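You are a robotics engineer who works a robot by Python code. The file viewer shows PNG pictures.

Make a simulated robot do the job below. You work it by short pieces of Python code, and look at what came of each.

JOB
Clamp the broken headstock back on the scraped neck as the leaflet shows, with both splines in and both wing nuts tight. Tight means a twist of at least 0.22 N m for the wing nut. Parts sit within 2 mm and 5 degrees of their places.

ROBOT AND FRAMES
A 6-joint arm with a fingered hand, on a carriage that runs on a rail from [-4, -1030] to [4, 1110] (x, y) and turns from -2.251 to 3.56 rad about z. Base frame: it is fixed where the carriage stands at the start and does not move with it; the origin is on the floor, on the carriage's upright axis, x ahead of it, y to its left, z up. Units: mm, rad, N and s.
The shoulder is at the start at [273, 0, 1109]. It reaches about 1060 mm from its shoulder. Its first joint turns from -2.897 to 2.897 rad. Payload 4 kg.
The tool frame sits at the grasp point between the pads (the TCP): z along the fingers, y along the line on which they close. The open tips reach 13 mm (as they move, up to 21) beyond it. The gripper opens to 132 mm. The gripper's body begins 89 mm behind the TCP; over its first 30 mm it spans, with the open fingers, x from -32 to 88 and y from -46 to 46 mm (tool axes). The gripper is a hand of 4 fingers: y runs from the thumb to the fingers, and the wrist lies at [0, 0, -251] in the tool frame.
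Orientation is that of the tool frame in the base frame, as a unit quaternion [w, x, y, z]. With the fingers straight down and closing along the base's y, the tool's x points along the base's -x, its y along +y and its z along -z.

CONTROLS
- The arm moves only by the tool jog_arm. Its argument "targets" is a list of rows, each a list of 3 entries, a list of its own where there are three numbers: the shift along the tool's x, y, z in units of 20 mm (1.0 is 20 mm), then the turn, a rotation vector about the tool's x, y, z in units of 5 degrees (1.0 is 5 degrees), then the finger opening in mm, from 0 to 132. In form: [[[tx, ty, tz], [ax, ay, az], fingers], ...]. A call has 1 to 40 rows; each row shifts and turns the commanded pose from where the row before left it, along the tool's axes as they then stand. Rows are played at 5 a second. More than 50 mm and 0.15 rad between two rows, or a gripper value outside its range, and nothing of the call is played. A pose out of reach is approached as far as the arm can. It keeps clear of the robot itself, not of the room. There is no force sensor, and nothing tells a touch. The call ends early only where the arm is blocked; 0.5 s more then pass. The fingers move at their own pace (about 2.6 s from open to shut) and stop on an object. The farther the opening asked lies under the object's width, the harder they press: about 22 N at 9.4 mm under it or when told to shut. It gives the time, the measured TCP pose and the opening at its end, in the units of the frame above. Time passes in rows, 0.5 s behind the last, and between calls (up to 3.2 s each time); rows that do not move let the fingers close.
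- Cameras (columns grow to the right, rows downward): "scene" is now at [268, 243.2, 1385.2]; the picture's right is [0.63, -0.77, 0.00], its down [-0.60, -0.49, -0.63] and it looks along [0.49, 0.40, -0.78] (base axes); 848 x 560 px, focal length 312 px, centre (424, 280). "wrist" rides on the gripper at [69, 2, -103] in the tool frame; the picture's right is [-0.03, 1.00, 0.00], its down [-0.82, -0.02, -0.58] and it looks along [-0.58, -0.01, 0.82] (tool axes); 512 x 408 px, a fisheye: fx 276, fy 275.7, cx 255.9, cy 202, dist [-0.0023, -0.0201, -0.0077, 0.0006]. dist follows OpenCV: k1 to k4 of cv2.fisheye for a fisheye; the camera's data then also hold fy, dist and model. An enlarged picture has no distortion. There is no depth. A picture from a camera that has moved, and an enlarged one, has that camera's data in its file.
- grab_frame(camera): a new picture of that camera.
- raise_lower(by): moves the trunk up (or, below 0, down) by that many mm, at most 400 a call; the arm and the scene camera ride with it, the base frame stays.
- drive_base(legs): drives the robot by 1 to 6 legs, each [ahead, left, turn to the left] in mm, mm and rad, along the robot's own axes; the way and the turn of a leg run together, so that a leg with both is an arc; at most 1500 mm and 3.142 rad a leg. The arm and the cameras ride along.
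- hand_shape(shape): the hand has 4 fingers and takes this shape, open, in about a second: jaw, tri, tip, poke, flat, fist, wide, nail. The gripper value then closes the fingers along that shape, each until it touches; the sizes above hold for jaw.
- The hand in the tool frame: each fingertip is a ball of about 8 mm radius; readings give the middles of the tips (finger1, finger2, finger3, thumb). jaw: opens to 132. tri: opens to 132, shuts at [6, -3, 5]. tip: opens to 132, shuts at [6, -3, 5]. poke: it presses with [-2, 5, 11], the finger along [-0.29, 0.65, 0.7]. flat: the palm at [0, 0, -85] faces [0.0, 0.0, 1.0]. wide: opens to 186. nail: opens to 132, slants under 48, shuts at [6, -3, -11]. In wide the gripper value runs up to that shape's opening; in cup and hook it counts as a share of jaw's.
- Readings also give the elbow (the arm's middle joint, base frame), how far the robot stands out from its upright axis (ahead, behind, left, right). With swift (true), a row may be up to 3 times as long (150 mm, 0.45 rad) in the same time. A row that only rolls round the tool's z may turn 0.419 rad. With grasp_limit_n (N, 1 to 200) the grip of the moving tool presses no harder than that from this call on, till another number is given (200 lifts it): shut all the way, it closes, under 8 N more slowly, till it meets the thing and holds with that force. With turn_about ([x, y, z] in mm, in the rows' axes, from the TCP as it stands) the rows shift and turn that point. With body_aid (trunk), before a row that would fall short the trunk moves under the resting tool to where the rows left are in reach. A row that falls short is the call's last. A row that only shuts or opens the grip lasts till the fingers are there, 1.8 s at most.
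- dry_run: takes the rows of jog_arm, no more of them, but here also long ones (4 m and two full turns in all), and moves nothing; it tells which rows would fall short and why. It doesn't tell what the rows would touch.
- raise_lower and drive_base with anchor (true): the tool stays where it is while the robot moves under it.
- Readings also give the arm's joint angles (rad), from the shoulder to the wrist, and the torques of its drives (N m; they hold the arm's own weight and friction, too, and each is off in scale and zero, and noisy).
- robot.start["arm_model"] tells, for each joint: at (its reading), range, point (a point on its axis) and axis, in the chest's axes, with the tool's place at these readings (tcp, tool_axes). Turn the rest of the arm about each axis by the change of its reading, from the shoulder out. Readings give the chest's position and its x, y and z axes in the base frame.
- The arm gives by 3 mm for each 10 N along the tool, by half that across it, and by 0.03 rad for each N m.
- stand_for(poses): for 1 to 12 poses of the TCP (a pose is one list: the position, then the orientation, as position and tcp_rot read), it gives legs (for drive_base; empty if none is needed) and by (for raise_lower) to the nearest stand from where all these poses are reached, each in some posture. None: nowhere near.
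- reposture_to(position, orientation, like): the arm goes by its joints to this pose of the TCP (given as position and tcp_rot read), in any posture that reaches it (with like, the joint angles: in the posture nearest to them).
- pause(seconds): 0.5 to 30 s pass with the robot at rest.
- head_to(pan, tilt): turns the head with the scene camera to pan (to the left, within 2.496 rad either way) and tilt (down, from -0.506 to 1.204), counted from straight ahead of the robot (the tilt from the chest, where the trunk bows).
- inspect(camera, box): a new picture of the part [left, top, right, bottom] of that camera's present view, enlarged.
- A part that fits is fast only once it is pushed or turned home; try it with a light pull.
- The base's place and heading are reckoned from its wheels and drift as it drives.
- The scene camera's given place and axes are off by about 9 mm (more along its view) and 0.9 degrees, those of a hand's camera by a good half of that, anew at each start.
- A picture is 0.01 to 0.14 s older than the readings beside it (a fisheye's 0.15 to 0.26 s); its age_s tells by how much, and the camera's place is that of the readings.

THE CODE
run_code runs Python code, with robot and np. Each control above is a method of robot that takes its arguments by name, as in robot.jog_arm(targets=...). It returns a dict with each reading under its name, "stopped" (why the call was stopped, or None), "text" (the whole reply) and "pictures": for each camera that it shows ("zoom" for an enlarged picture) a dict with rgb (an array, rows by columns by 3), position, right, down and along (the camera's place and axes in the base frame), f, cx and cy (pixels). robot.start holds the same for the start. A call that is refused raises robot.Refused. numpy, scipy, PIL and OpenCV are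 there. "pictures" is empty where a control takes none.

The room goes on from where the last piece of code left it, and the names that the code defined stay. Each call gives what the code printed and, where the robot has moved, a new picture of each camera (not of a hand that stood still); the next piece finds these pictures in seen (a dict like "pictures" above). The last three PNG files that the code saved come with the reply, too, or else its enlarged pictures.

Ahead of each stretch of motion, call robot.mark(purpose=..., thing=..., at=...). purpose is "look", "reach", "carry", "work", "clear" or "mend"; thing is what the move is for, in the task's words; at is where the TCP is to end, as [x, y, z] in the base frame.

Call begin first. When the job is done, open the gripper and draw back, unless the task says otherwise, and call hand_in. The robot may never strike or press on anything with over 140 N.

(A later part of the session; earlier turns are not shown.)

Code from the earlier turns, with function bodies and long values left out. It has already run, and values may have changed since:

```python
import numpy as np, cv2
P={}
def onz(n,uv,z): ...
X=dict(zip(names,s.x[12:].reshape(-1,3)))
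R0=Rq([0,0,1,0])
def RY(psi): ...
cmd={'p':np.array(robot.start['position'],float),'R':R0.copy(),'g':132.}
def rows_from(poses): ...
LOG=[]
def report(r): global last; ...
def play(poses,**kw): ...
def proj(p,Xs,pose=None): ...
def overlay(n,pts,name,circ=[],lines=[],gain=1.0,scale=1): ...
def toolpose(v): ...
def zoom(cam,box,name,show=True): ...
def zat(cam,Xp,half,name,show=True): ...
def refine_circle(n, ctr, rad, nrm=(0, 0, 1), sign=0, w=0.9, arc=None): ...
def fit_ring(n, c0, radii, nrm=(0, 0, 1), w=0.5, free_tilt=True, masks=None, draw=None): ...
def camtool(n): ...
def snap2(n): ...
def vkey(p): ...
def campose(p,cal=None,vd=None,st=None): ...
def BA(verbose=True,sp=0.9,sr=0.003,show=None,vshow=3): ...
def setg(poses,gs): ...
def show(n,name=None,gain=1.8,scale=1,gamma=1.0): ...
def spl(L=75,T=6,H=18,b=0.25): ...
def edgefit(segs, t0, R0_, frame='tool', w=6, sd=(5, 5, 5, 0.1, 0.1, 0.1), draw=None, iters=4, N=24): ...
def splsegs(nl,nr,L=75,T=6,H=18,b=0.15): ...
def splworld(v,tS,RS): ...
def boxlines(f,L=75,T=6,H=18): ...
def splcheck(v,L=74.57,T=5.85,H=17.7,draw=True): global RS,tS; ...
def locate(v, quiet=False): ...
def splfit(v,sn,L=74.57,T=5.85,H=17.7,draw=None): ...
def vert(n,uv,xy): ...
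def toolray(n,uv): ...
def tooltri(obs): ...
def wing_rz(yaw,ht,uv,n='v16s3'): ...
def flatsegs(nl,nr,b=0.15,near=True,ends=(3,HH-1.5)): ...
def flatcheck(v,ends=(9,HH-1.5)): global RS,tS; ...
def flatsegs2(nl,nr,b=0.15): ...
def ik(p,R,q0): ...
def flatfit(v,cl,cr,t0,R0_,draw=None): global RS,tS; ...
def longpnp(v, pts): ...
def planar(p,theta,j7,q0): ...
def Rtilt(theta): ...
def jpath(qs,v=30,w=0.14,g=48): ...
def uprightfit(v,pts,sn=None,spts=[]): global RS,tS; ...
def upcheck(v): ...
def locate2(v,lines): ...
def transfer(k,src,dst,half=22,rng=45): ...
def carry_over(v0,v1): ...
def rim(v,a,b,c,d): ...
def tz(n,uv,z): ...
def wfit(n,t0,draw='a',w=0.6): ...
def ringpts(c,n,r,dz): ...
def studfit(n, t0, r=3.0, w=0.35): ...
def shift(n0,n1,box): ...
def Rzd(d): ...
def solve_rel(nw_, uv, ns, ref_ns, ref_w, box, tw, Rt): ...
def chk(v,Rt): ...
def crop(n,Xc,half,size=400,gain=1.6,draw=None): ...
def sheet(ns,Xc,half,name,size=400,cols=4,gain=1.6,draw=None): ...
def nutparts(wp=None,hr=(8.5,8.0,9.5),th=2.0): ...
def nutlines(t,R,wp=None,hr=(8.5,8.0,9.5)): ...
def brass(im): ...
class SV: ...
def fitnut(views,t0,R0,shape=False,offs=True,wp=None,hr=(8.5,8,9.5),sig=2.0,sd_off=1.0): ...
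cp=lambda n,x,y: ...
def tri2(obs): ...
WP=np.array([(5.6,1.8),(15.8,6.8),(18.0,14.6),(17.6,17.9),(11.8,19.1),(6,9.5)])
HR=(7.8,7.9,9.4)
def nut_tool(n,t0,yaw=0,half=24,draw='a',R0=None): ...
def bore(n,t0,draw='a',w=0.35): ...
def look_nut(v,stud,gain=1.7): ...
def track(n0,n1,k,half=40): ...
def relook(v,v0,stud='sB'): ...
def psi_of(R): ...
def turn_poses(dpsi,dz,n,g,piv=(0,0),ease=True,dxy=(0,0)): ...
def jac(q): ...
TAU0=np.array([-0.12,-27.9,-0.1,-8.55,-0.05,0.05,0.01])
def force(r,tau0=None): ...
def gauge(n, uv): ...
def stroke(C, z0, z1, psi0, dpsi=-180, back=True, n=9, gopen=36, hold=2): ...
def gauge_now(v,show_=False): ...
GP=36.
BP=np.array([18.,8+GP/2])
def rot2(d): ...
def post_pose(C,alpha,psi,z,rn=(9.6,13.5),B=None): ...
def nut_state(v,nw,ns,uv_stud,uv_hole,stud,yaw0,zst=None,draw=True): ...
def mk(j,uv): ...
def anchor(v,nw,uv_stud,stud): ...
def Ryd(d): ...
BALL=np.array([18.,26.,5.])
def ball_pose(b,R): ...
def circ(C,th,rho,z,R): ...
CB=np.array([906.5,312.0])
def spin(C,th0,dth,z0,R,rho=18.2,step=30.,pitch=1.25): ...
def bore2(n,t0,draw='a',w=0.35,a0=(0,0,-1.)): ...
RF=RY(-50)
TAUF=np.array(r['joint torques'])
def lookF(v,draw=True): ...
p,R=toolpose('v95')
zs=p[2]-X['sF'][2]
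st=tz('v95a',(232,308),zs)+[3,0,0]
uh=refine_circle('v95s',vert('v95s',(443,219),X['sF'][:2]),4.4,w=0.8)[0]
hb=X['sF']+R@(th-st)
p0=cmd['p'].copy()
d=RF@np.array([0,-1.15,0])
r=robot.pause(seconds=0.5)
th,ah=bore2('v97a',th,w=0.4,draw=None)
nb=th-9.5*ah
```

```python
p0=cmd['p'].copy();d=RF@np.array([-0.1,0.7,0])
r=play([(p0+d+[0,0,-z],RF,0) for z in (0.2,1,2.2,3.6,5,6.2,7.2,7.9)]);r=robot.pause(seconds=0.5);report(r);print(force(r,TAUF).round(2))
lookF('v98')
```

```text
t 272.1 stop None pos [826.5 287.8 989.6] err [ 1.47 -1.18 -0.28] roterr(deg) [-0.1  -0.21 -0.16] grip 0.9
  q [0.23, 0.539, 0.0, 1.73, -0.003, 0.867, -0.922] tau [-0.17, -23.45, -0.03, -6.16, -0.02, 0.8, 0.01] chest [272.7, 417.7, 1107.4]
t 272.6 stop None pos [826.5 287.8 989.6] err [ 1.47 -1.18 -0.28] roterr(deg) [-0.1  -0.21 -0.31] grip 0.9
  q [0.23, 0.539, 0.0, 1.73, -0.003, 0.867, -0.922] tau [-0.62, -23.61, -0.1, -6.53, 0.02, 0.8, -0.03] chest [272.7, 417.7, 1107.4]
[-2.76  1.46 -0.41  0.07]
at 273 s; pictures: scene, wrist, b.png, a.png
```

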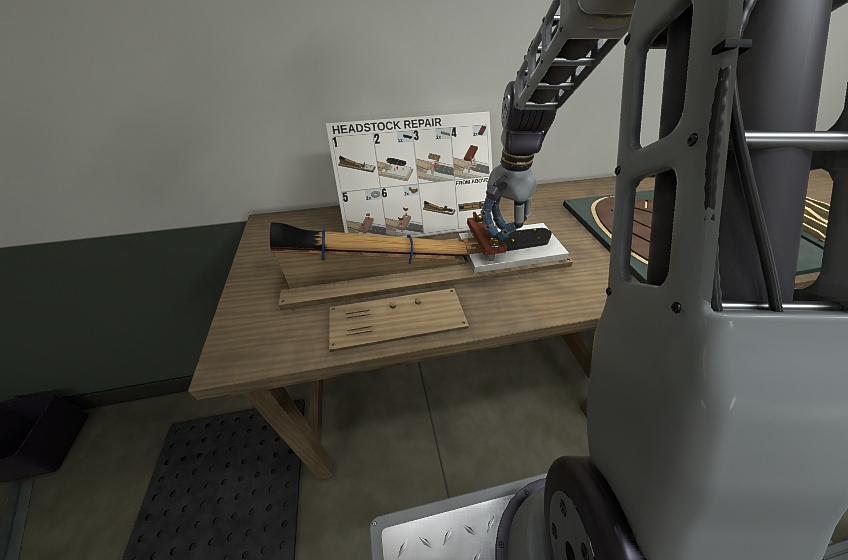

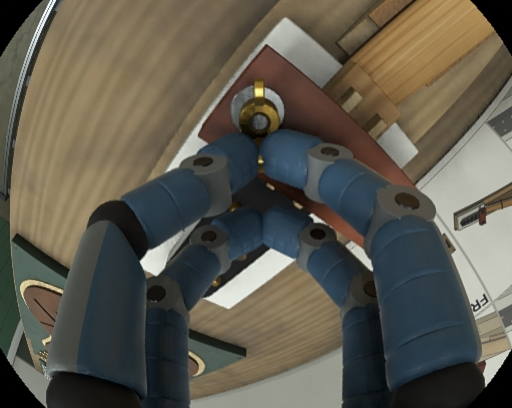

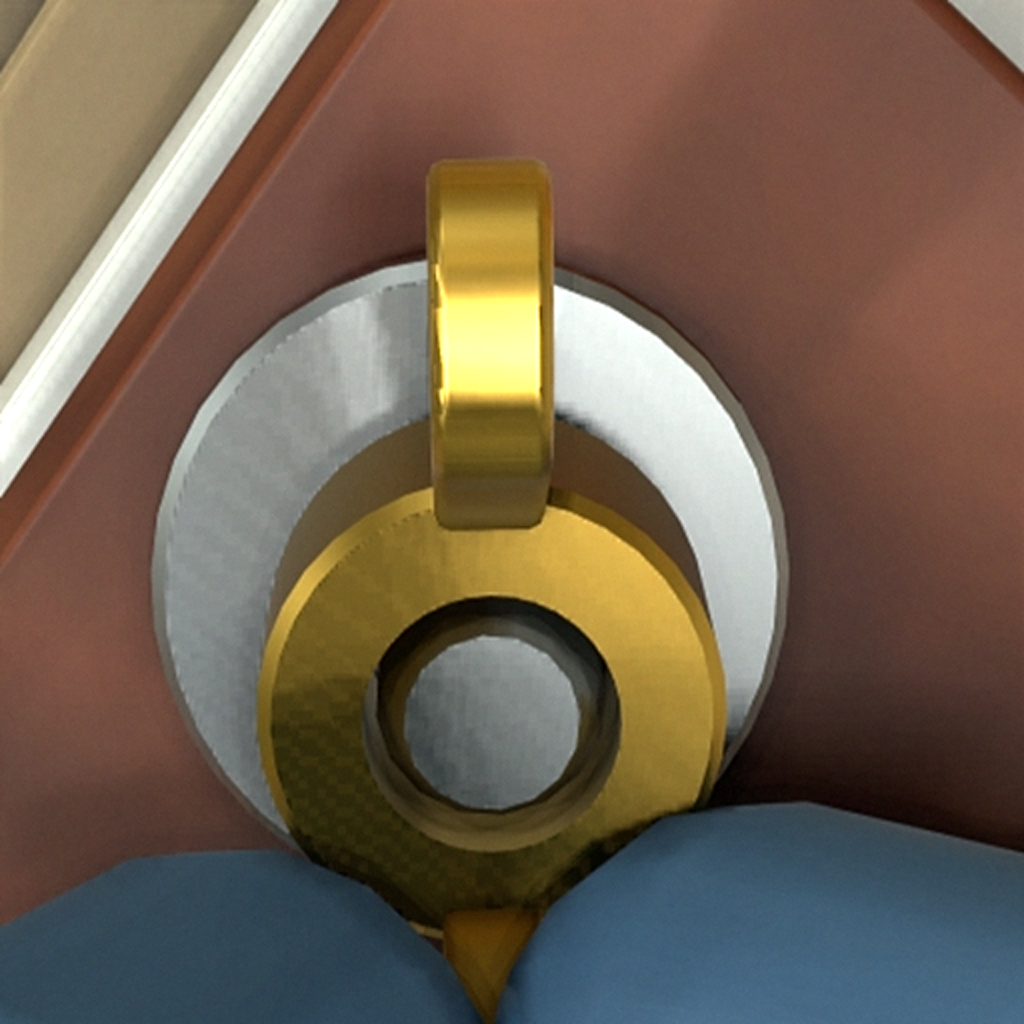

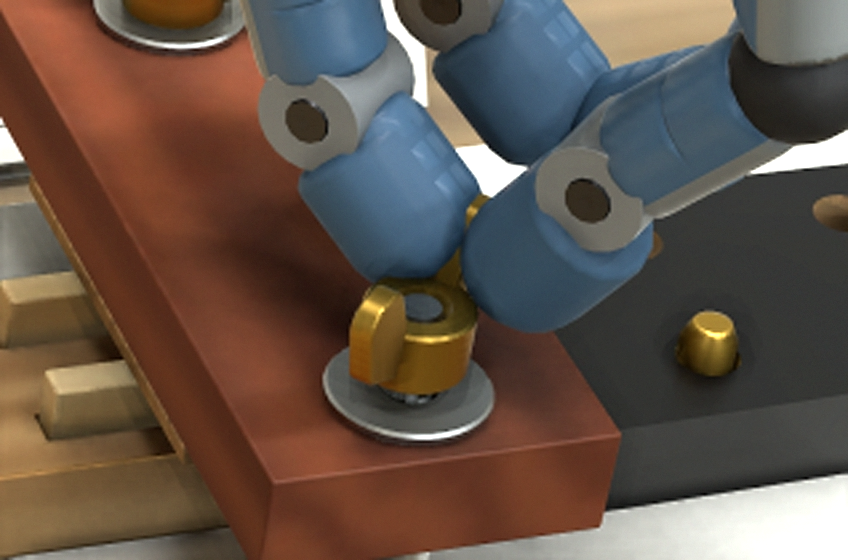

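```python
robot.mark(purpose='work',thing='wing nut',at=[786.5,335.7,988.5])
PV=np.array([31.0,-0.1,0]);CF=(cmd['p']+cmd['R']@PV)[:2]+[0.5,-0.25];print(CF)
def play_about(poses,pv,**kw):
    sv=dict(cmd);cmd['p']=cmd['p']+cmd['R']@pv;rows=rows_from([(p+R@pv,R,g) for p,R,g in poses]);cmd.update(sv)
    r=robot.jog_arm(targets=rows,turn_about=[float(a) for a in pv],**kw);cmd['p'],cmd['R'],cmd['g']=poses[-1][0].copy(),poses[-1][1].copy(),poses[-1][2];report(r)
    if r['stopped']: print(r['text'])
    return r
z0=cmd['p'][2]-0.7
wt=np.array([0.1,0.35,0.7]+[1]*11+[0.7,0.35]);u=np.cumsum(wt)/wt.sum()
ps=[(np.r_[CF,z0-0.62*a]-RY(-50-180*a)@PV,RY(-50-180*a),0) for a in u]
r=play_about(ps,PV);print(force(r,TAUF).round(2),r['fingertips'])
lookF('v99')
```

```text
[805.52 312.41]
Traceback (most recent call last):
  File "code202", line 11, in <module>
    r=play_about(ps,PV);print(force(r,TAUF).round(2),r['fingertips'])
  File "code202", line 5, in play_about
    r=robot.jog_arm(targets=rows,turn_about=[float(a) for a in pv],**kw);cmd['p'],cmd['R'],cmd['g']=poses[-1][0].copy(),poses[-1][1].copy(),poses[-1][2];report(r)
Refused: row 3 steps farther than a row can; nothing moved
at 273 s; pictures: scene, wrist
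```

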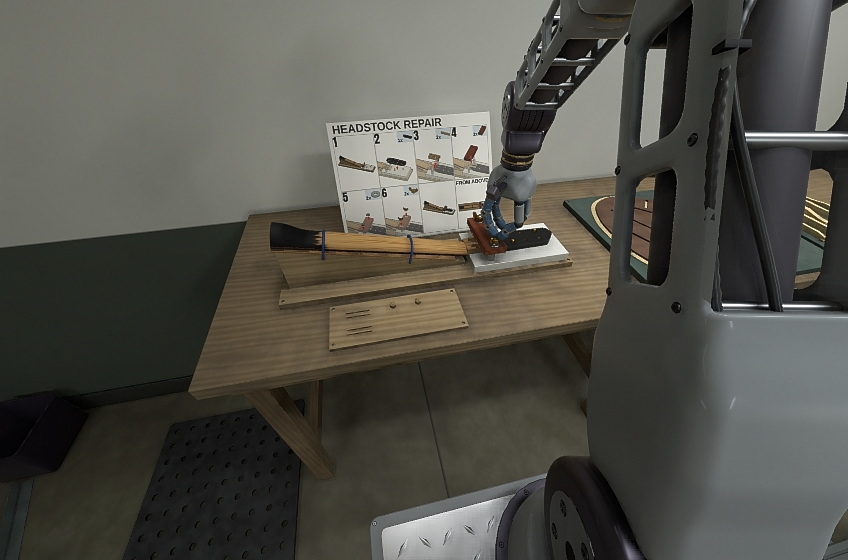

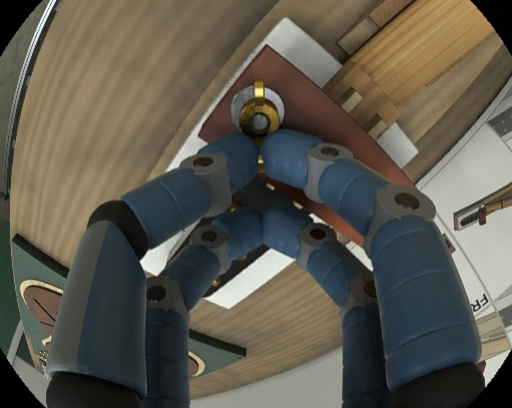

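```python
robot.mark(purpose='work',thing='wing nut',at=[774.5,312.3,988.7])
wt=np.array([0.15,0.6]+[1]*14+[0.7,0.3]);u=np.cumsum(wt)/wt.sum()
ps=[(np.r_[CF,z0-0.45*a]-RY(-50-130*a)@PV,RY(-50-130*a),0) for a in u]
r=play_about(ps,PV);print(r['fingertips'])
lookF('v99')
```

```text
t 276.6 stop None pos [775.4 311.1 988.9] err [ 0.88 -1.21  0.17] roterr(deg) [-0.46 -0.34 -0.11] grip 0.9
  q [0.208, 0.436, 0.0, 1.916, -0.007, 0.784, 1.368] tau [-2.03, -20.06, -0.28, -7.35, 0.36, 0.08, -0.13] chest [272.6, 417.7, 1107.5]
[[17.5, 7.0, 5.0], [-17.5, 5.5, 3.8], [-18.0, -4.1, 5.0], [18.5, -6.6, 3.6]]
at 277 s; pictures: scene, wrist, b.png, a.png
```

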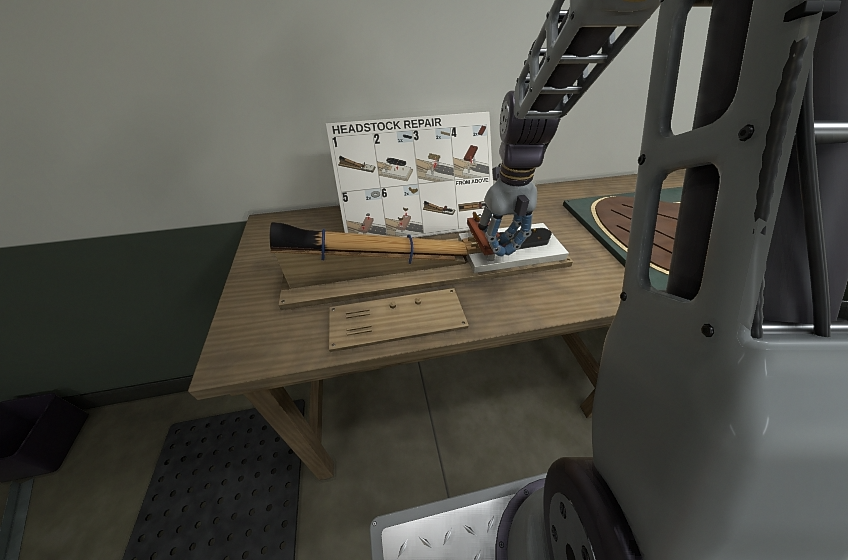

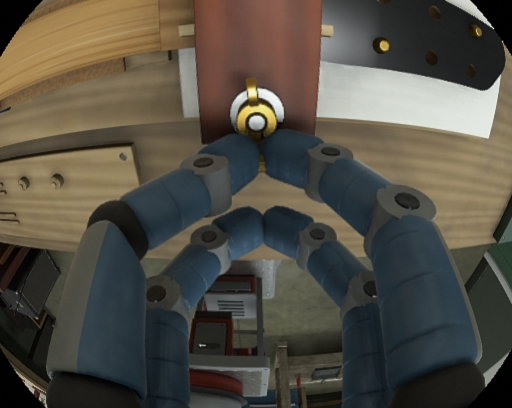

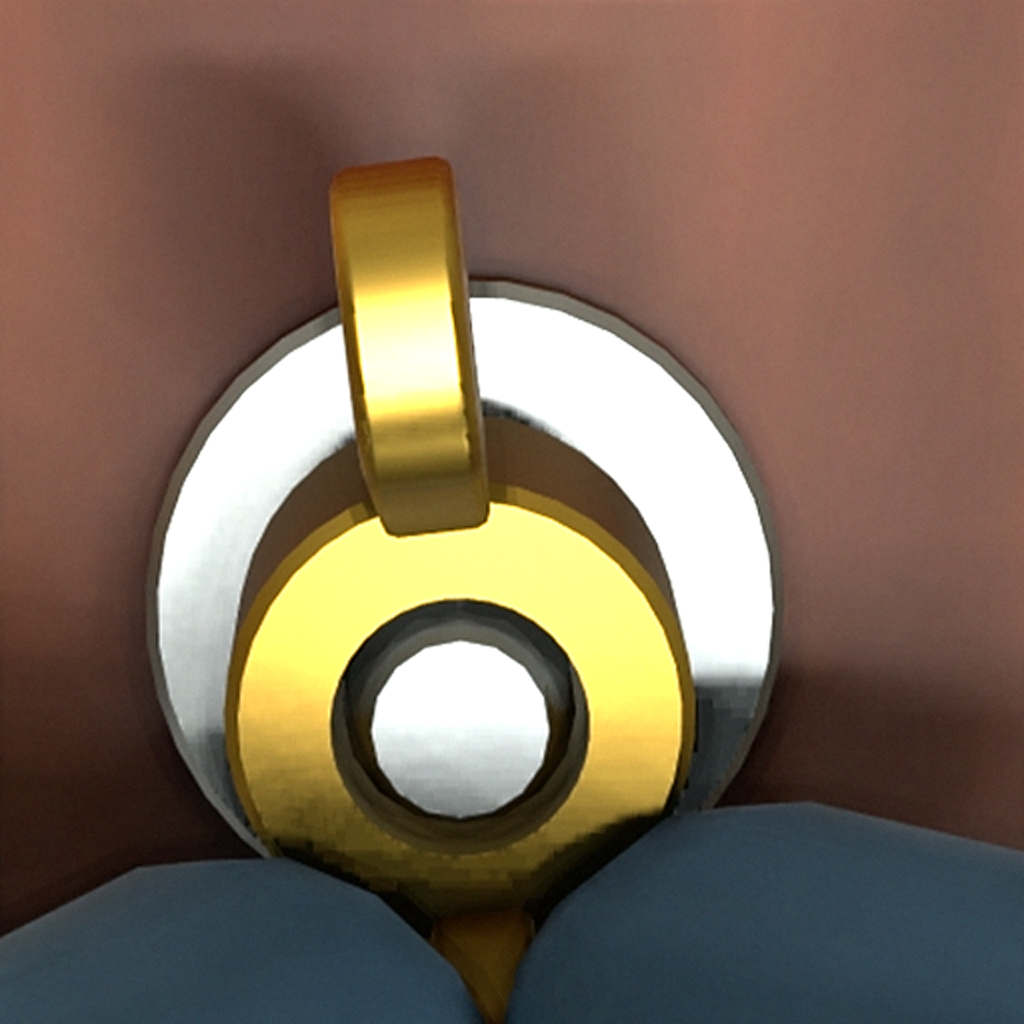

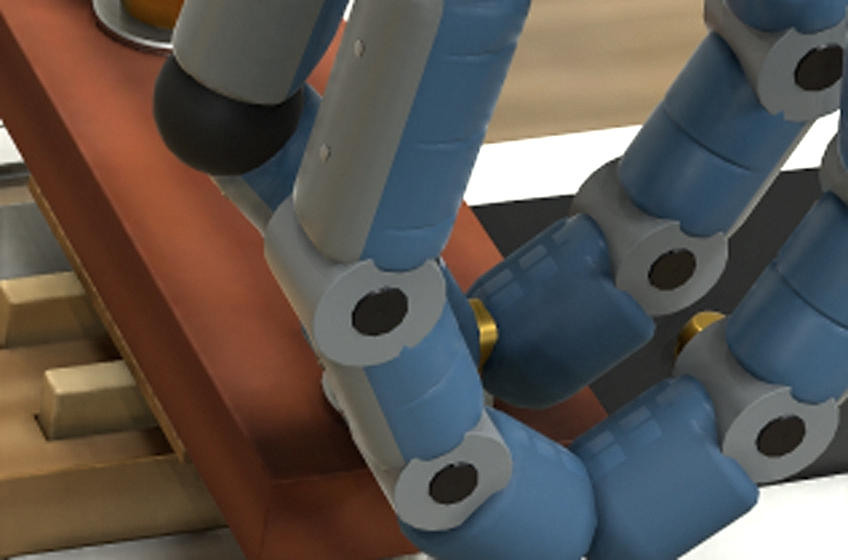

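```python
CF=np.array([805.6,312.1]);RT2=RY(-180)@Ryd(-33);zb=970.8+15.2
b0=cmd['p']+cmd['R']@BALL;print(b0)
robot.mark(purpose='work',thing='wing nut',at=list(ball_pose(circ(CF,0,19.4,zb-3.3,RT2),RT2)[0]))
ps=[(cmd['p'],cmd['R'],GP)]
for u,th_,rho in ((0.06,243,29),(0.2,243,28.5),(0.38,243,27.5),(0.57,242,26),(0.76,240,24),(0.92,237,22),(1,232,20.2)):
    b=circ(CF,th_,rho,b0[2]+(zb-b0[2])*u,RT2);ps.append(ball_pose(b,RY(-180)@Ryd(-33*u)))
ps+=[ball_pose(circ(CF,216-30*i,19.4,zb-0.104*i,RT2),RT2) for i in range(12)]+[ball_pose(circ(CF,-132,18.9,zb-1.2,RT2),RT2)]
TH=-132.;zb-=1.2
r=play(ps,grasp_limit_n=200);print(r['fingertips'])
def lookT(v,stud):
    snap2(v);zat('wrist',X[stud]-[0,0,8],55,v+'a',show=False);zat('scene',X[stud],12,v+'s',show=False);zat('scene',[856,312,965],26,v+'w',show=False)
    show(v+'a','b',1.8);show(v+'w','a',1.6)
lookT('v100','sF')
```

```text
[792.52 286.31 983.73]
t 282.4 stop None pos [780.4 324.8 998.3] err [ 0.43 -0.04 -0.5 ] roterr(deg) [-0.19 -0.01  0.17] grip 36.1
  q [0.143, 0.75, 0.0, 1.431, -0.082, 1.531, 1.454] tau [-0.78, -27.93, -0.2, -8.32, 0.37, 0.66, -0.03] chest [272.6, 417.6, 1107.5]
[[18.4, 31.6, 7.3], [-18.1, 25.3, 4.7], [-17.2, -26.0, 6.3], [19.1, -25.2, 5.2]]
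at 282 s; pictures: scene, wrist, b.png, a.png
```

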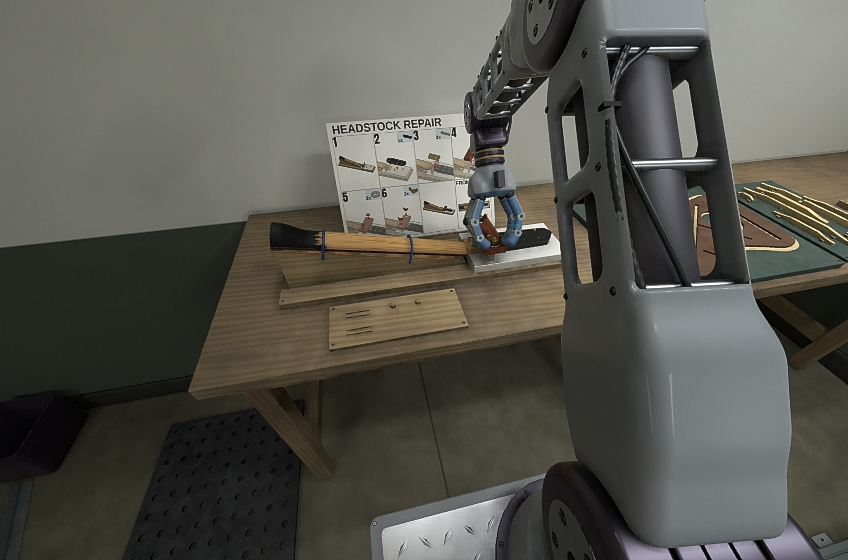

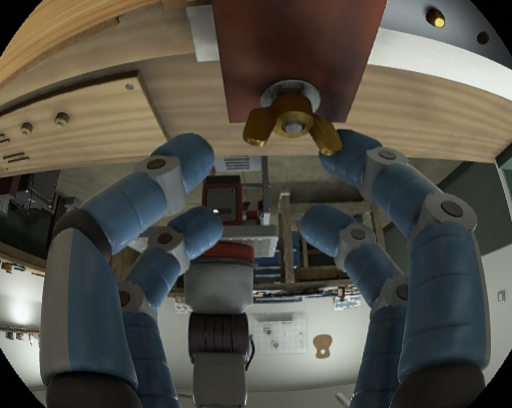

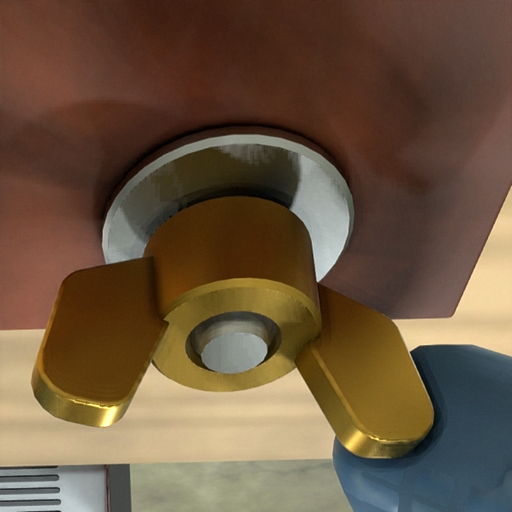

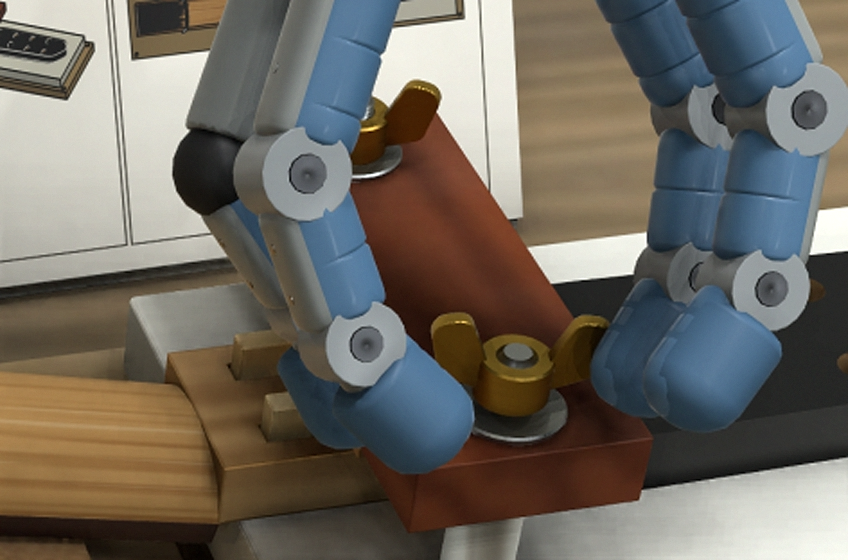

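```python
p,R=toolpose('v100');print(p)
uh=refine_circle('v100a',onz('v100a',(234,338),979.3),4.4,w=0.7);print(uh)
st=refine_circle('v100a',onz('v100a',(234,352),980.49),3.0,w=0.7);print(st)
c,nn,e=fit_ring('v100a',uh[2],[(4.4,0),(7.55,0)],w=0.5,free_tilt=False);print('hub top',c,e)
ball=p+R@BALL;print('ball-axis',ball-c, 'asked',circ(CF,-132,18.9,zb,RT2)-np.r_[CF,979.3])
print('wing',onz('v100a',(382,450),988.5)-st[2],onz('v100a',(72,415),988.5)-st[2])
zoom('wrist',[400,0,470,60],'v100p')
```

```text
[780.99 325.45 998.3 ]
((np.float64(233.29965682407), np.float64(343.1800390944245)), np.float64(4.3621960927026295), array([806.68, 312.99, 979.3 ]))
((np.float64(234.27880516016396), np.float64(353.35108445354643)), np.float64(2.949132733164564), array([806.76, 313.  , 980.49]))
hub top [805.63 312.82 978.49] 0.026329270051992815
ball-axis [-12.18 -13.37   5.9 ] asked [-13.26 -13.26   5.5 ]
wing [ -4.04 -13.33   8.01] [ 2.72 14.73  8.01]
at 282 s; pictures: v100p.png
```

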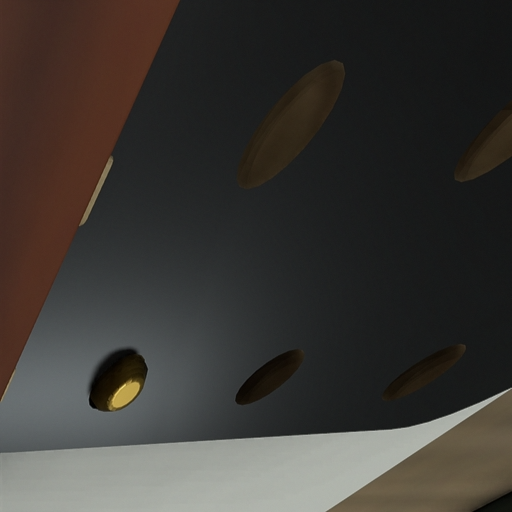

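```python
def circ(C,th,rho,z,R):
    l=R[:2,1]/np.linalg.norm(R[:2,1])
    return np.r_[C-2.1*l+rho*np.array([np.cos(np.radians(th)),np.sin(np.radians(th))]),z]
zb=969.8+14.8
ps=[ball_pose(circ(CF,-145,20,zb,RT2),RT2)]+[ball_pose(circ(CF,-170-30*i,18.4,zb-0.1*max(i-3,0),RT2),RT2) for i in range(12)]+[ball_pose(circ(CF,-515,17.9,zb-0.9,RT2),RT2)]
TH=-515.;zb-=0.9
r=play(ps);print(r['fingertips']);lookT('v101','sF')
```

```text
t 285.8 stop None pos [779.3 332.9 999.1] err [2.3  0.26 1.4 ] roterr(deg) [-0.19 -0.12  0.17] grip 36.2
  q [0.131, 0.744, 0.0, 1.44, -0.077, 1.525, 1.463] tau [-0.85, -27.52, -0.11, -7.49, 0.45, 1.18, 0.02] chest [272.7, 417.6, 1107.4]
[[18.4, 31.6, 7.3], [-18.1, 25.3, 4.7], [-17.2, -26.0, 6.3], [19.1, -25.2, 5.2]]
at 287 s; pictures: scene, wrist, b.png, a.png
```

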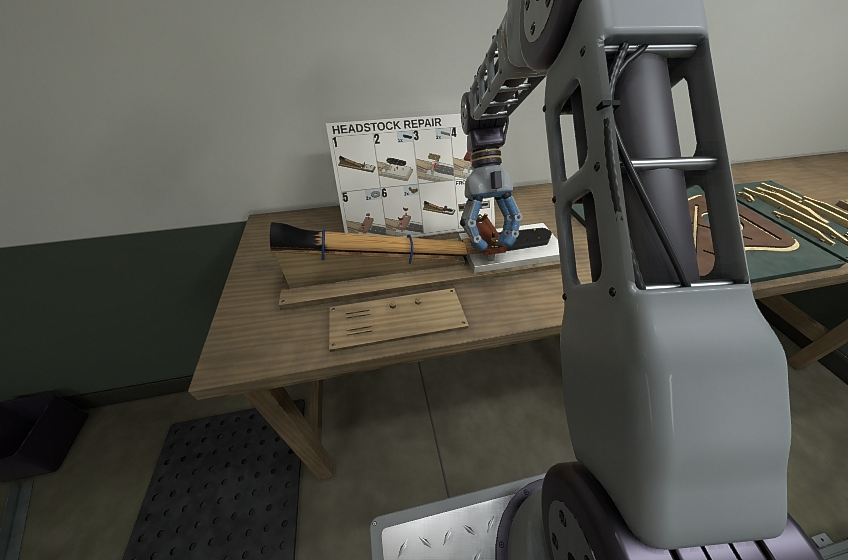

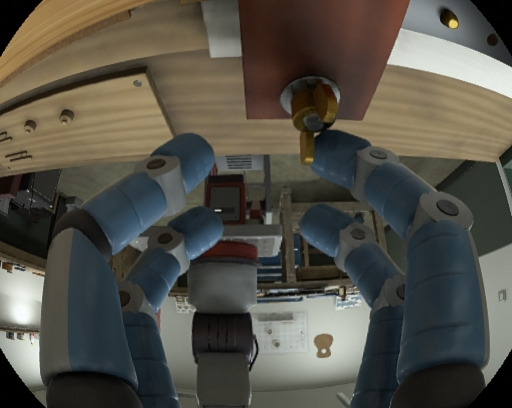

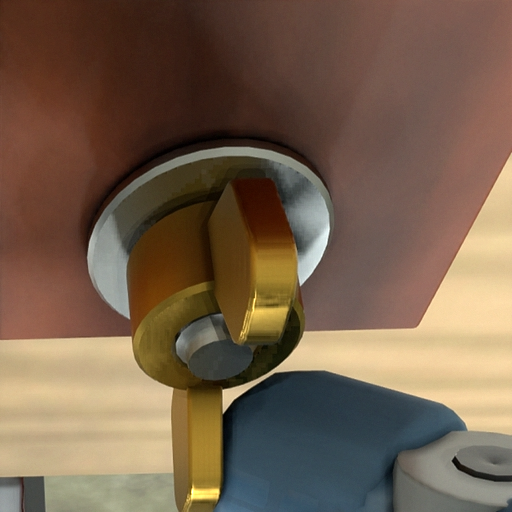

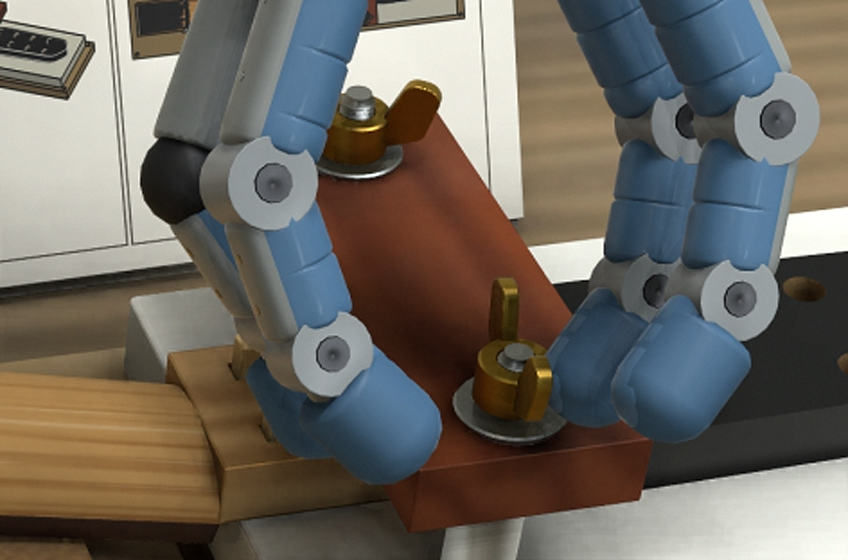

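```python
r=play(spin(CF,TH,-385,zb,RT2,rho=18.4));TH-=385;zb-=1.33;print(r['fingertips']);lookT('v102','sF');show('v102s','c',1.7)
print('front corner',shift('v90w','v102w',(590,425,670,505))[0],'rear washer',shift('v90w','v102w',(345,140,410,185))[0],'pin',shift('v101w','v102w',(780,270,830,305))[0])
```

```text
t 290.1 stop None pos [777.9 339.8 998.3] err [ 2.37 -0.4   1.94] roterr(deg) [-0.22 -0.23  0.07] grip 35.0
  q [0.12, 0.74, 0.0, 1.454, -0.07, 1.517, 1.475] tau [-0.29, -26.95, 0.01, -8.04, 0.01, 0.49, -0.07] chest [272.6, 417.9, 1107.4]
[[17.7, 23.1, 3.9], [-18.1, 25.3, 4.7], [-17.2, -26.0, 6.3], [19.1, -25.2, 5.2]]
front corner [-0.14  0.61] rear washer [ 1.78 -0.07] pin [ 0.98 -0.02]
at 290 s; pictures: scene, wrist, b.png, a.png, c.png
```

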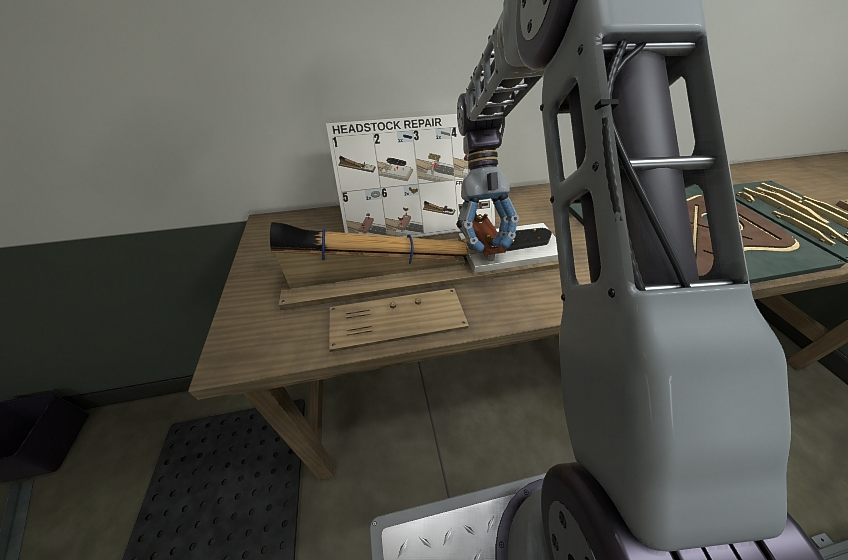

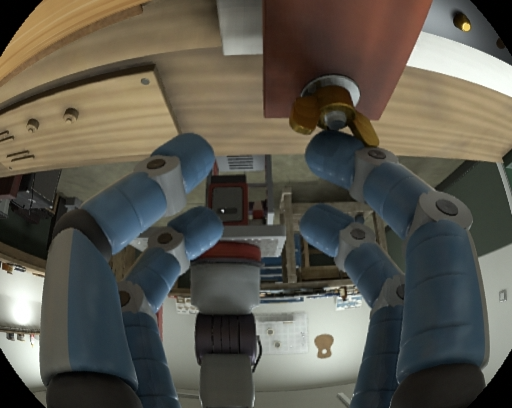

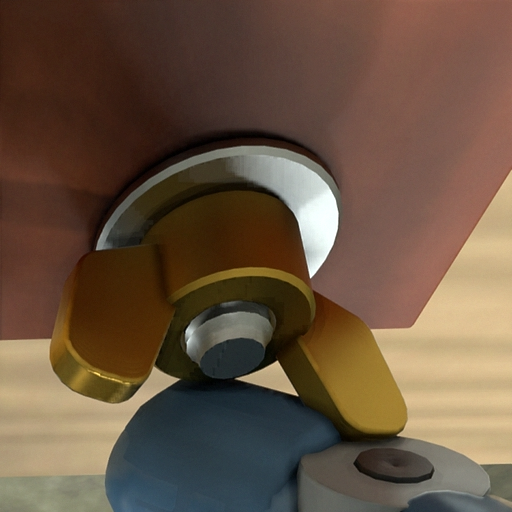

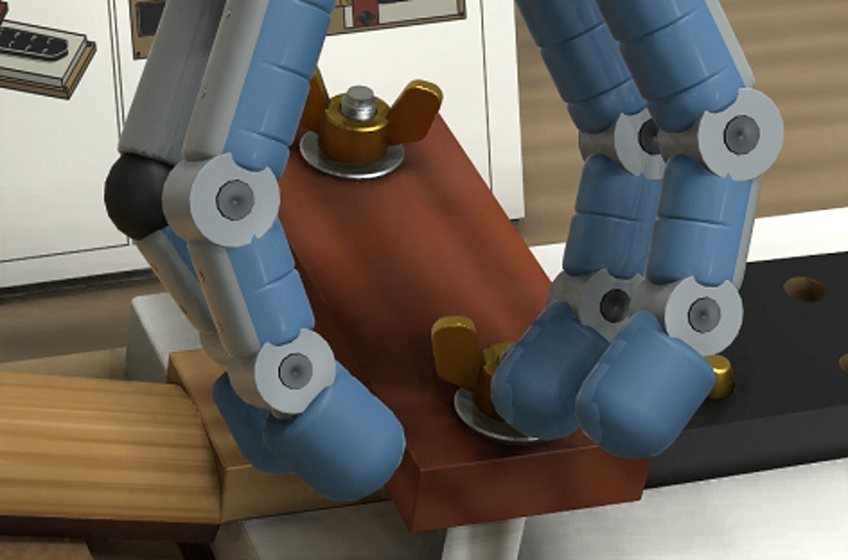

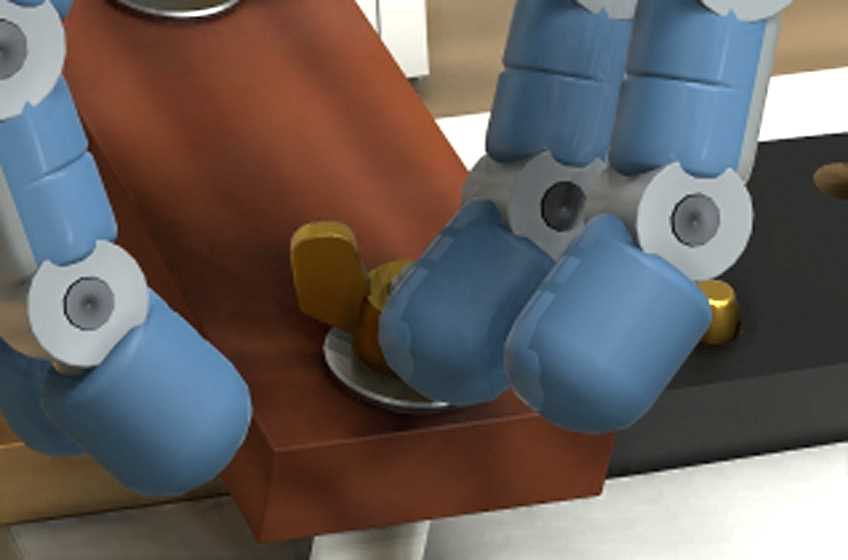

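```python
import inspect as _i
print(BP,BALL,GP,CF,CB,TAU0,TAUF, R0)
for k in ['v102a','v102s','v102w']:
    print(k, k in P)
show('v102a','a',1.8);show('v102s','b',1.6);show('v102w','c',1.6)
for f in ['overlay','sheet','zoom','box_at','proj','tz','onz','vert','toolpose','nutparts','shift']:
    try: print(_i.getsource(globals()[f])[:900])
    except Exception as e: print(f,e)
```

```text
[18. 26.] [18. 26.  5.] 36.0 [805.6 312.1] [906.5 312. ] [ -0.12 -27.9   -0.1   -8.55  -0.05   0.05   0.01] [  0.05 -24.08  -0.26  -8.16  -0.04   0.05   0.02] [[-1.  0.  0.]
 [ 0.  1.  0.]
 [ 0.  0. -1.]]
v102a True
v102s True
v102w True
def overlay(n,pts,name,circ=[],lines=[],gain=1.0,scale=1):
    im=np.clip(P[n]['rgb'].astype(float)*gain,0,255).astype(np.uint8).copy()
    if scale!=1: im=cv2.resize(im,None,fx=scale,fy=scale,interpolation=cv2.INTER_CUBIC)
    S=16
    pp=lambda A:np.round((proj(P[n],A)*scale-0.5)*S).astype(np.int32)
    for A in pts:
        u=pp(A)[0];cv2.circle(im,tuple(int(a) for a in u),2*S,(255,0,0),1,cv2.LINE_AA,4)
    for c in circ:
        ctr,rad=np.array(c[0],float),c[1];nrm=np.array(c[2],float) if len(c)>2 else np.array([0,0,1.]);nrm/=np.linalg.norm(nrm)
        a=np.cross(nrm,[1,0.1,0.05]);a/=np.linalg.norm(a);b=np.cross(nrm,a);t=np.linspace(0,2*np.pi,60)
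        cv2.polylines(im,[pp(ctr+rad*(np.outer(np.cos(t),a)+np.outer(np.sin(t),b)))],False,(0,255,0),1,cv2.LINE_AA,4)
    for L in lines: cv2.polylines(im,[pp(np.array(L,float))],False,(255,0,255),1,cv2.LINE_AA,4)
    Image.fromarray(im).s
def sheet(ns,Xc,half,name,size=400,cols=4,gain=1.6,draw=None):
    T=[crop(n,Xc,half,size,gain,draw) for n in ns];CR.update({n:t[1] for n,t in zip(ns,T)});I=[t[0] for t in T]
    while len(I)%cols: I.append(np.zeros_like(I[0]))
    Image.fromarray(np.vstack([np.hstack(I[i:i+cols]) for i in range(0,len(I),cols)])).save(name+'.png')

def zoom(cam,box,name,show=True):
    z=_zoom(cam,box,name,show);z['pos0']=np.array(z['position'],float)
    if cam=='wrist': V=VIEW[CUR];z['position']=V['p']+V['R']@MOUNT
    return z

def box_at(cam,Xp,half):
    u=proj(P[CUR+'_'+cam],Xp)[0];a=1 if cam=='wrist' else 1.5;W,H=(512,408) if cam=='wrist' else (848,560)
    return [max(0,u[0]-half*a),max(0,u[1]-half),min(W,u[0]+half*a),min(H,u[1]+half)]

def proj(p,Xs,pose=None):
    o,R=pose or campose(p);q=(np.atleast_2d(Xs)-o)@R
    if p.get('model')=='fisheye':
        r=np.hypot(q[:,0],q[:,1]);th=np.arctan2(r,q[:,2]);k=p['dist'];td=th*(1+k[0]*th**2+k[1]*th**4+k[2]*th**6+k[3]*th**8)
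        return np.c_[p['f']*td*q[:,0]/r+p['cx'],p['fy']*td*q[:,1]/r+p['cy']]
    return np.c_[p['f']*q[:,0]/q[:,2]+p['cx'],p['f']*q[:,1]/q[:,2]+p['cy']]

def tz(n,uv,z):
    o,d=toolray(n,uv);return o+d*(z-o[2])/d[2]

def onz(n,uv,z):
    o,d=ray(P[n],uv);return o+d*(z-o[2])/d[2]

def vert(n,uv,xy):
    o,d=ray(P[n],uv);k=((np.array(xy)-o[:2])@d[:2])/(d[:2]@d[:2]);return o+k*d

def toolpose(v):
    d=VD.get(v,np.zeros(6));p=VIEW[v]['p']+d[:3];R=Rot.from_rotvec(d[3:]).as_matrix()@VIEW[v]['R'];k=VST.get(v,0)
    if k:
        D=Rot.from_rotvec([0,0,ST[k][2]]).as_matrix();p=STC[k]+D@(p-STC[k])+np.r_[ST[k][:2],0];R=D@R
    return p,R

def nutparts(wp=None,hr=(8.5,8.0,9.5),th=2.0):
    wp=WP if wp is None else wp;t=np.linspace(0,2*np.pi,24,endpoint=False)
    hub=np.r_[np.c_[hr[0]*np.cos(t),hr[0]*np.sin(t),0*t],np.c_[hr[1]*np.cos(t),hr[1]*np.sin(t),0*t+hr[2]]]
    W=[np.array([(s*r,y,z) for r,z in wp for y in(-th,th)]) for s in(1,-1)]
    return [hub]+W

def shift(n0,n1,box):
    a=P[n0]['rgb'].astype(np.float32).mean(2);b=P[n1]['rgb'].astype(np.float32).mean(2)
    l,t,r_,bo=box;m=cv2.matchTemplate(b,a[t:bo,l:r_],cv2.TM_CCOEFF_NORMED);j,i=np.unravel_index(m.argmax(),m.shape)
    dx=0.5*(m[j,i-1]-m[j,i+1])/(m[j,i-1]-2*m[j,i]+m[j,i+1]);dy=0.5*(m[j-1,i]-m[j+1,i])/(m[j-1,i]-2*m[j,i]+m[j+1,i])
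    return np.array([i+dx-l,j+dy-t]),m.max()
at 290 s; pictures: a.png, b.png, c.png
```

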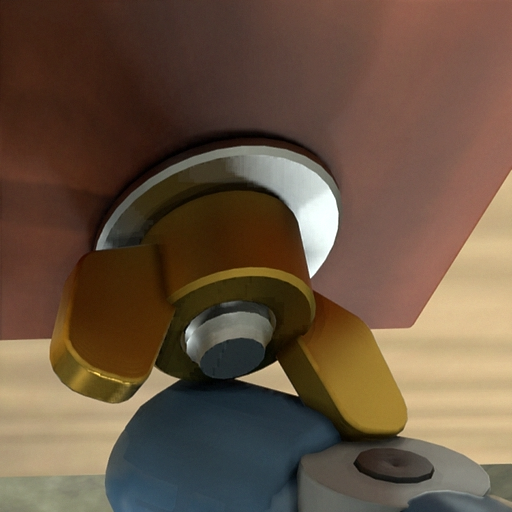

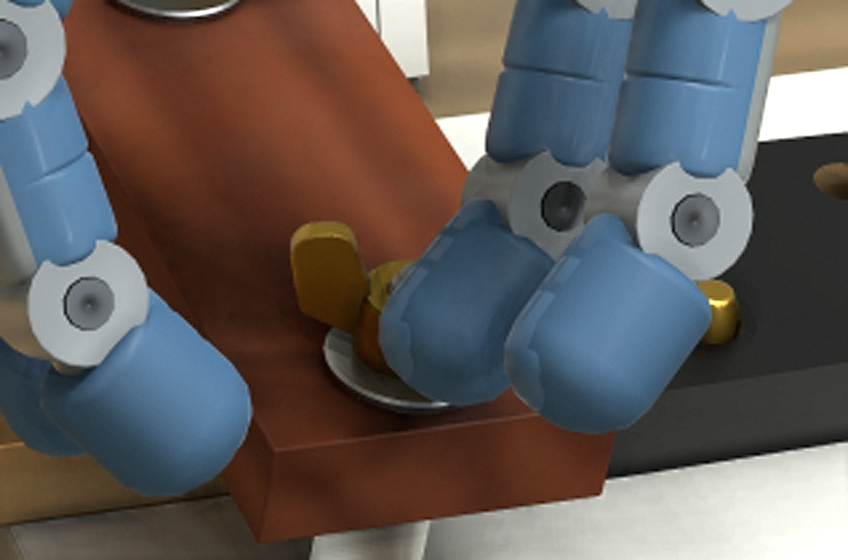

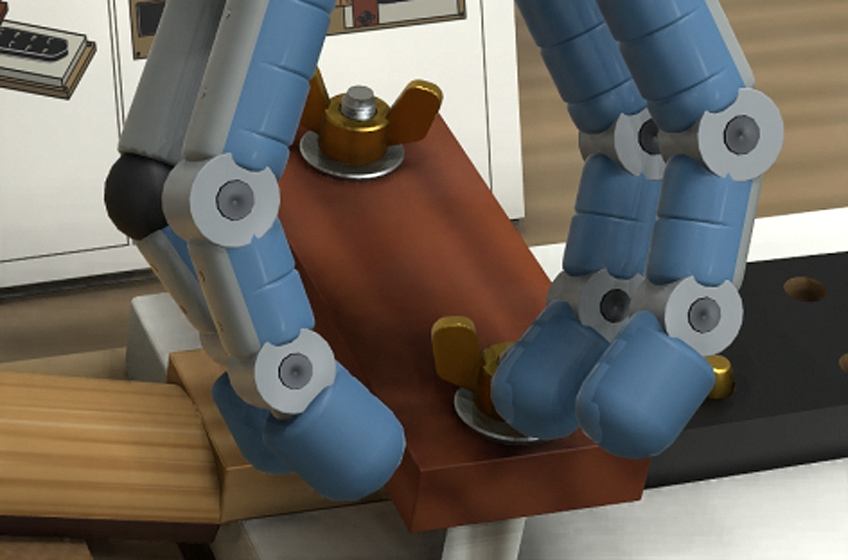

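```python
print(WP,HR,X['sF'],X['sB'])
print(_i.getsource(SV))
for al in (55,65):
    L=nutlines(np.array([806.4,312.0,967.8]),Rzd(al),WP,HR)
    overlay('v102a',[X['sF']],'a' if al==55 else 'b',lines=L,gain=1.8,scale=1.6)
overlay('v102w',[X['sF'],X['sB']],'c',lines=nutlines(np.array([806.4,312.0,967.8]),Rzd(60),WP,HR)+nutlines(np.array([906.5,311.7,966.2]),Rzd(60),WP,HR),gain=1.6,scale=1.4)
for l in LOG[-30:]:
    print(l['t'],l['position'],l['joint angles'],l['joint torques'],l['grip_width'])
```

```text
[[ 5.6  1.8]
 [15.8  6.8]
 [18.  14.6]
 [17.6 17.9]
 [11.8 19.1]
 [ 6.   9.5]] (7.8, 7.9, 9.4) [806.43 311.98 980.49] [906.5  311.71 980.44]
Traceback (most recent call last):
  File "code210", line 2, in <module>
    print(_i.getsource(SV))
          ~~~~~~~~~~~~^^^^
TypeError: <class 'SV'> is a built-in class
at 290 s; pictures: none, as the robot has not moved
```

```python
for al in (55,65):
    L=nutlines(np.array([806.4,312.0,967.8]),Rzd(al),WP,HR)
    overlay('v102a',[X['sF']],'a' if al==55 else 'b',lines=L,gain=1.8,scale=1.6)
overlay('v102w',[X['sF'],X['sB']],'c',lines=nutlines(np.array([806.4,312.0,967.8]),Rzd(60),WP,HR)+nutlines(np.array([906.5,311.7,966.2]),Rzd(60),WP,HR),gain=1.6,scale=1.4)
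for l in LOG[-40:]:
    print(l['t'],l['position'],l['joint angles'],l['joint torques'],l['grip_width'])
```

```text
201.5 [907.2, 311.4, 999.0] [0.168, 0.684, 0.0, 1.436, -0.003, 1.016, -2.815] [-0.03, -27.92, -0.13, -8.67, -0.09, 0.02, 0.01] 0.0
202.9 [907.4, 312.9, 995.0] [0.164, 0.686, 0.0, 1.442, -0.003, 1.009, -2.812] [-0.09, -27.64, -0.01, -8.24, 0.0, 0.0, -0.02] 0.0
203.4 [907.3, 312.9, 995.1] [0.164, 0.686, 0.0, 1.443, -0.003, 1.009, -2.812] [-0.33, -27.92, -0.02, -8.6, -0.06, 0.1, 0.0] 0.0
204.1 [906.0, 312.4, 994.1] [0.164, 0.688, 0.0, 1.445, -0.003, 1.004, -2.812] [-0.37, -27.96, -0.22, -8.37, -0.05, 0.03, 0.03] 0.0
204.6 [906.0, 312.4, 994.2] [0.164, 0.688, 0.0, 1.445, -0.003, 1.004, -2.812] [-0.32, -27.91, -0.24, -8.81, -0.04, 0.08, 0.01] 0.0
205.6 [906.5, 313.0, 991.8] [0.162, 0.691, 0.0, 1.445, -0.003, 1.0, -2.812] [-1.62, -27.15, -0.05, -8.74, 0.22, 0.12, 0.05] 0.0
206.1 [906.6, 313.1, 991.8] [0.162, 0.691, 0.0, 1.445, -0.003, 1.0, -2.81] [-1.67, -27.58, -0.11, -8.44, 0.32, 0.16, 0.02] 0.0
207.0 [906.7, 312.9, 988.9] [0.164, 0.695, 0.0, 1.447, -0.003, 0.995, -2.812] [-0.48, -28.41, -0.09, -8.58, -0.17, 0.42, 0.07] 0.0
207.5 [906.7, 312.9, 988.9] [0.164, 0.695, 0.0, 1.445, -0.003, 0.997, -2.812] [0.06, -28.57, -0.02, -8.47, -0.08, 0.43, 0.03] 0.0
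208.2 [906.8, 313.0, 988.6] [0.162, 0.696, 0.0, 1.445, -0.005, 0.995, -2.81] [-1.54, -24.98, -0.08, -6.89, 0.26, 0.01, 0.04] 0.0
208.7 [906.8, 313.1, 988.5] [0.162, 0.696, 0.0, 1.445, -0.005, 0.995, -2.81] [-1.44, -25.19, -0.13, -7.13, 0.36, 0.06, 0.03] 0.0
211.3 [904.5, 310.2, 989.1] [0.168, 0.693, 0.0, 1.452, 0.0, 0.993, 0.328] [-2.38, -27.06, -0.18, -6.74, 0.72, 0.79, 0.06] 0.0
213.4 [906.4, 312.7, 988.1] [0.164, 0.696, 0.0, 1.447, -0.003, 0.995, 2.911] [1.8, -27.56, -0.05, -9.0, -0.77, 0.05, 0.07] 0.0
217.1 [906.7, 311.5, 986.5] [0.166, 0.695, 0.0, 1.449, -0.002, 0.993, -0.237] [0.31, -27.44, -0.07, -8.52, -0.02, 0.13, 0.04] 41.1
220.1 [906.1, 312.9, 987.2] [0.168, 0.698, 0.0, 1.447, -0.002, 0.997, 2.909] [0.3, -28.2, -0.09, -8.82, -0.31, -0.3, 0.01] 0.1
225.3 [906.6, 311.7, 986.2] [0.166, 0.698, 0.0, 1.447, -0.005, 0.991, 2.913] [1.5, -27.48, -0.14, -8.78, -0.68, 0.21, 0.08] 0.1
230.5 [904.0, 316.1, 983.8] [0.164, 0.7, 0.0, 1.452, 0.003, 0.991, 2.909] [7.2, -29.06, -0.25, -10.85, -2.29, -0.85, 0.09] 0.1
234.8 [906.9, 310.8, 988.7] [0.168, 0.696, 0.0, 1.447, -0.002, 0.995, -1.424] [-0.19, -27.64, -0.08, -8.88, -0.05, 0.15, 0.03] 36.4
237.6 [913.6, 300.6, 997.1] [0.148, 0.494, 0.0, 1.929, -0.546, 0.169, -0.89] [-0.37, -23.01, -0.16, -7.88, -0.07, -0.38, 0.01] 36.4
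240.6 [909.2, 297.8, 998.6] [0.154, 0.489, 0.0, 1.934, -0.504, 0.173, -0.939] [-1.97, -19.82, -0.24, -9.64, 0.01, -1.86, 0.1] 35.7
242.9 [911.5, 261.5, 996.0] [0.222, 0.501, 0.0, 1.92, -0.344, 0.148, -1.147] [1.3, -21.83, -0.06, -5.02, -0.29, 0.81, -0.23] 35.9
245.2 [929.3, 288.6, 994.0] [0.164, 0.529, 0.0, 1.874, -0.452, 0.182, -0.997] [-0.18, -23.99, -0.15, -7.74, -0.24, -0.25, 0.01] 36.5
253.3 [670.6, 394.9, 942.9] [0.482, 0.562, 0.0, 2.183, 0.866, 1.031, 1.904] [-0.66, -21.14, -0.26, -4.26, 0.16, 0.76, 0.04] 24.4
253.8 [670.7, 394.8, 943.0] [0.482, 0.562, 0.0, 2.182, 0.864, 1.031, 1.904] [-0.04, -21.26, -0.16, -4.46, 0.22, 0.85, 0.02] 24.4
255.4 [670.7, 417.1, 924.1] [0.438, 0.593, 0.0, 2.211, 0.929, 0.981, 1.861] [-0.42, -21.2, -0.19, -3.74, 0.3, 0.76, -0.03] 24.4
255.9 [670.7, 417.0, 924.1] [0.438, 0.593, 0.0, 2.211, 0.929, 0.981, 1.861] [-0.09, -21.22, -0.24, -4.0, 0.21, 0.91, 0.02] 24.4
257.4 [670.8, 417.0, 924.1] [0.438, 0.593, 0.0, 2.211, 0.929, 0.981, 1.861] [-0.32, -20.62, -0.12, -3.93, 0.28, 0.86, -0.04] 0.5
258.6 [671.8, 410.2, 940.8] [0.45, 0.557, 0.0, 2.204, 0.895, 1.012, 1.899] [-0.08, -20.25, -0.18, -4.57, 0.19, 0.93, 0.04] 0.9
265.7 [827.9, 287.1, 1003.0] [0.23, 0.529, 0.0, 1.709, -0.003, 0.901, -0.923] [-0.35, -24.29, -0.1, -7.99, -0.03, 0.05, 0.06] 1.0
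266.2 [827.9, 287.1, 1003.2] [0.23, 0.527, 0.0, 1.709, -0.003, 0.901, -0.923] [0.05, -24.08, -0.26, -8.16, -0.04, 0.05, 0.02] 1.0
267.5 [828.4, 288.5, 1000.3] [0.227, 0.529, 0.0, 1.716, -0.003, 0.894, -0.92] [-0.04, -24.18, -0.11, -8.17, -0.03, 0.03, -0.02] 1.0
268.0 [828.4, 288.5, 1000.4] [0.227, 0.529, 0.0, 1.716, -0.003, 0.894, -0.92] [-0.24, -23.87, -0.03, -8.26, -0.03, 0.08, -0.01] 1.0
269.5 [824.7, 288.5, 997.6] [0.23, 0.529, 0.0, 1.724, -0.003, 0.883, -0.923] [0.34, -24.0, -0.21, -7.37, -0.24, 0.26, -0.01] 1.0
270.0 [824.6, 288.4, 997.6] [0.232, 0.529, 0.0, 1.724, -0.002, 0.883, -0.923] [0.51, -23.52, -0.2, -7.64, -0.3, 0.33, -0.02] 1.0
272.1 [826.5, 287.8, 989.6] [0.23, 0.539, 0.0, 1.73, -0.003, 0.867, -0.922] [-0.17, -23.45, -0.03, -6.16, -0.02, 0.8, 0.01] 0.9
272.6 [826.5, 287.8, 989.6] [0.23, 0.539, 0.0, 1.73, -0.003, 0.867, -0.922] [-0.62, -23.61, -0.1, -6.53, 0.02, 0.8, -0.03] 0.9
276.6 [775.4, 311.1, 988.9] [0.208, 0.436, 0.0, 1.916, -0.007, 0.784, 1.368] [-2.03, -20.06, -0.28, -7.35, 0.36, 0.08, -0.13] 0.9
282.4 [780.4, 324.8, 998.3] [0.143, 0.75, 0.0, 1.431, -0.082, 1.531, 1.454] [-0.78, -27.93, -0.2, -8.32, 0.37, 0.66, -0.03] 36.1
285.8 [779.3, 332.9, 999.1] [0.131, 0.744, 0.0, 1.44, -0.077, 1.525, 1.463] [-0.85, -27.52, -0.11, -7.49, 0.45, 1.18, 0.02] 36.2
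290.1 [777.9, 339.8, 998.3] [0.12, 0.74, 0.0, 1.454, -0.07, 1.517, 1.475] [-0.29, -26.95, 0.01, -8.04, 0.01, 0.49, -0.07] 35.0
at 290 s; pictures: a.png, b.png, c.png
```

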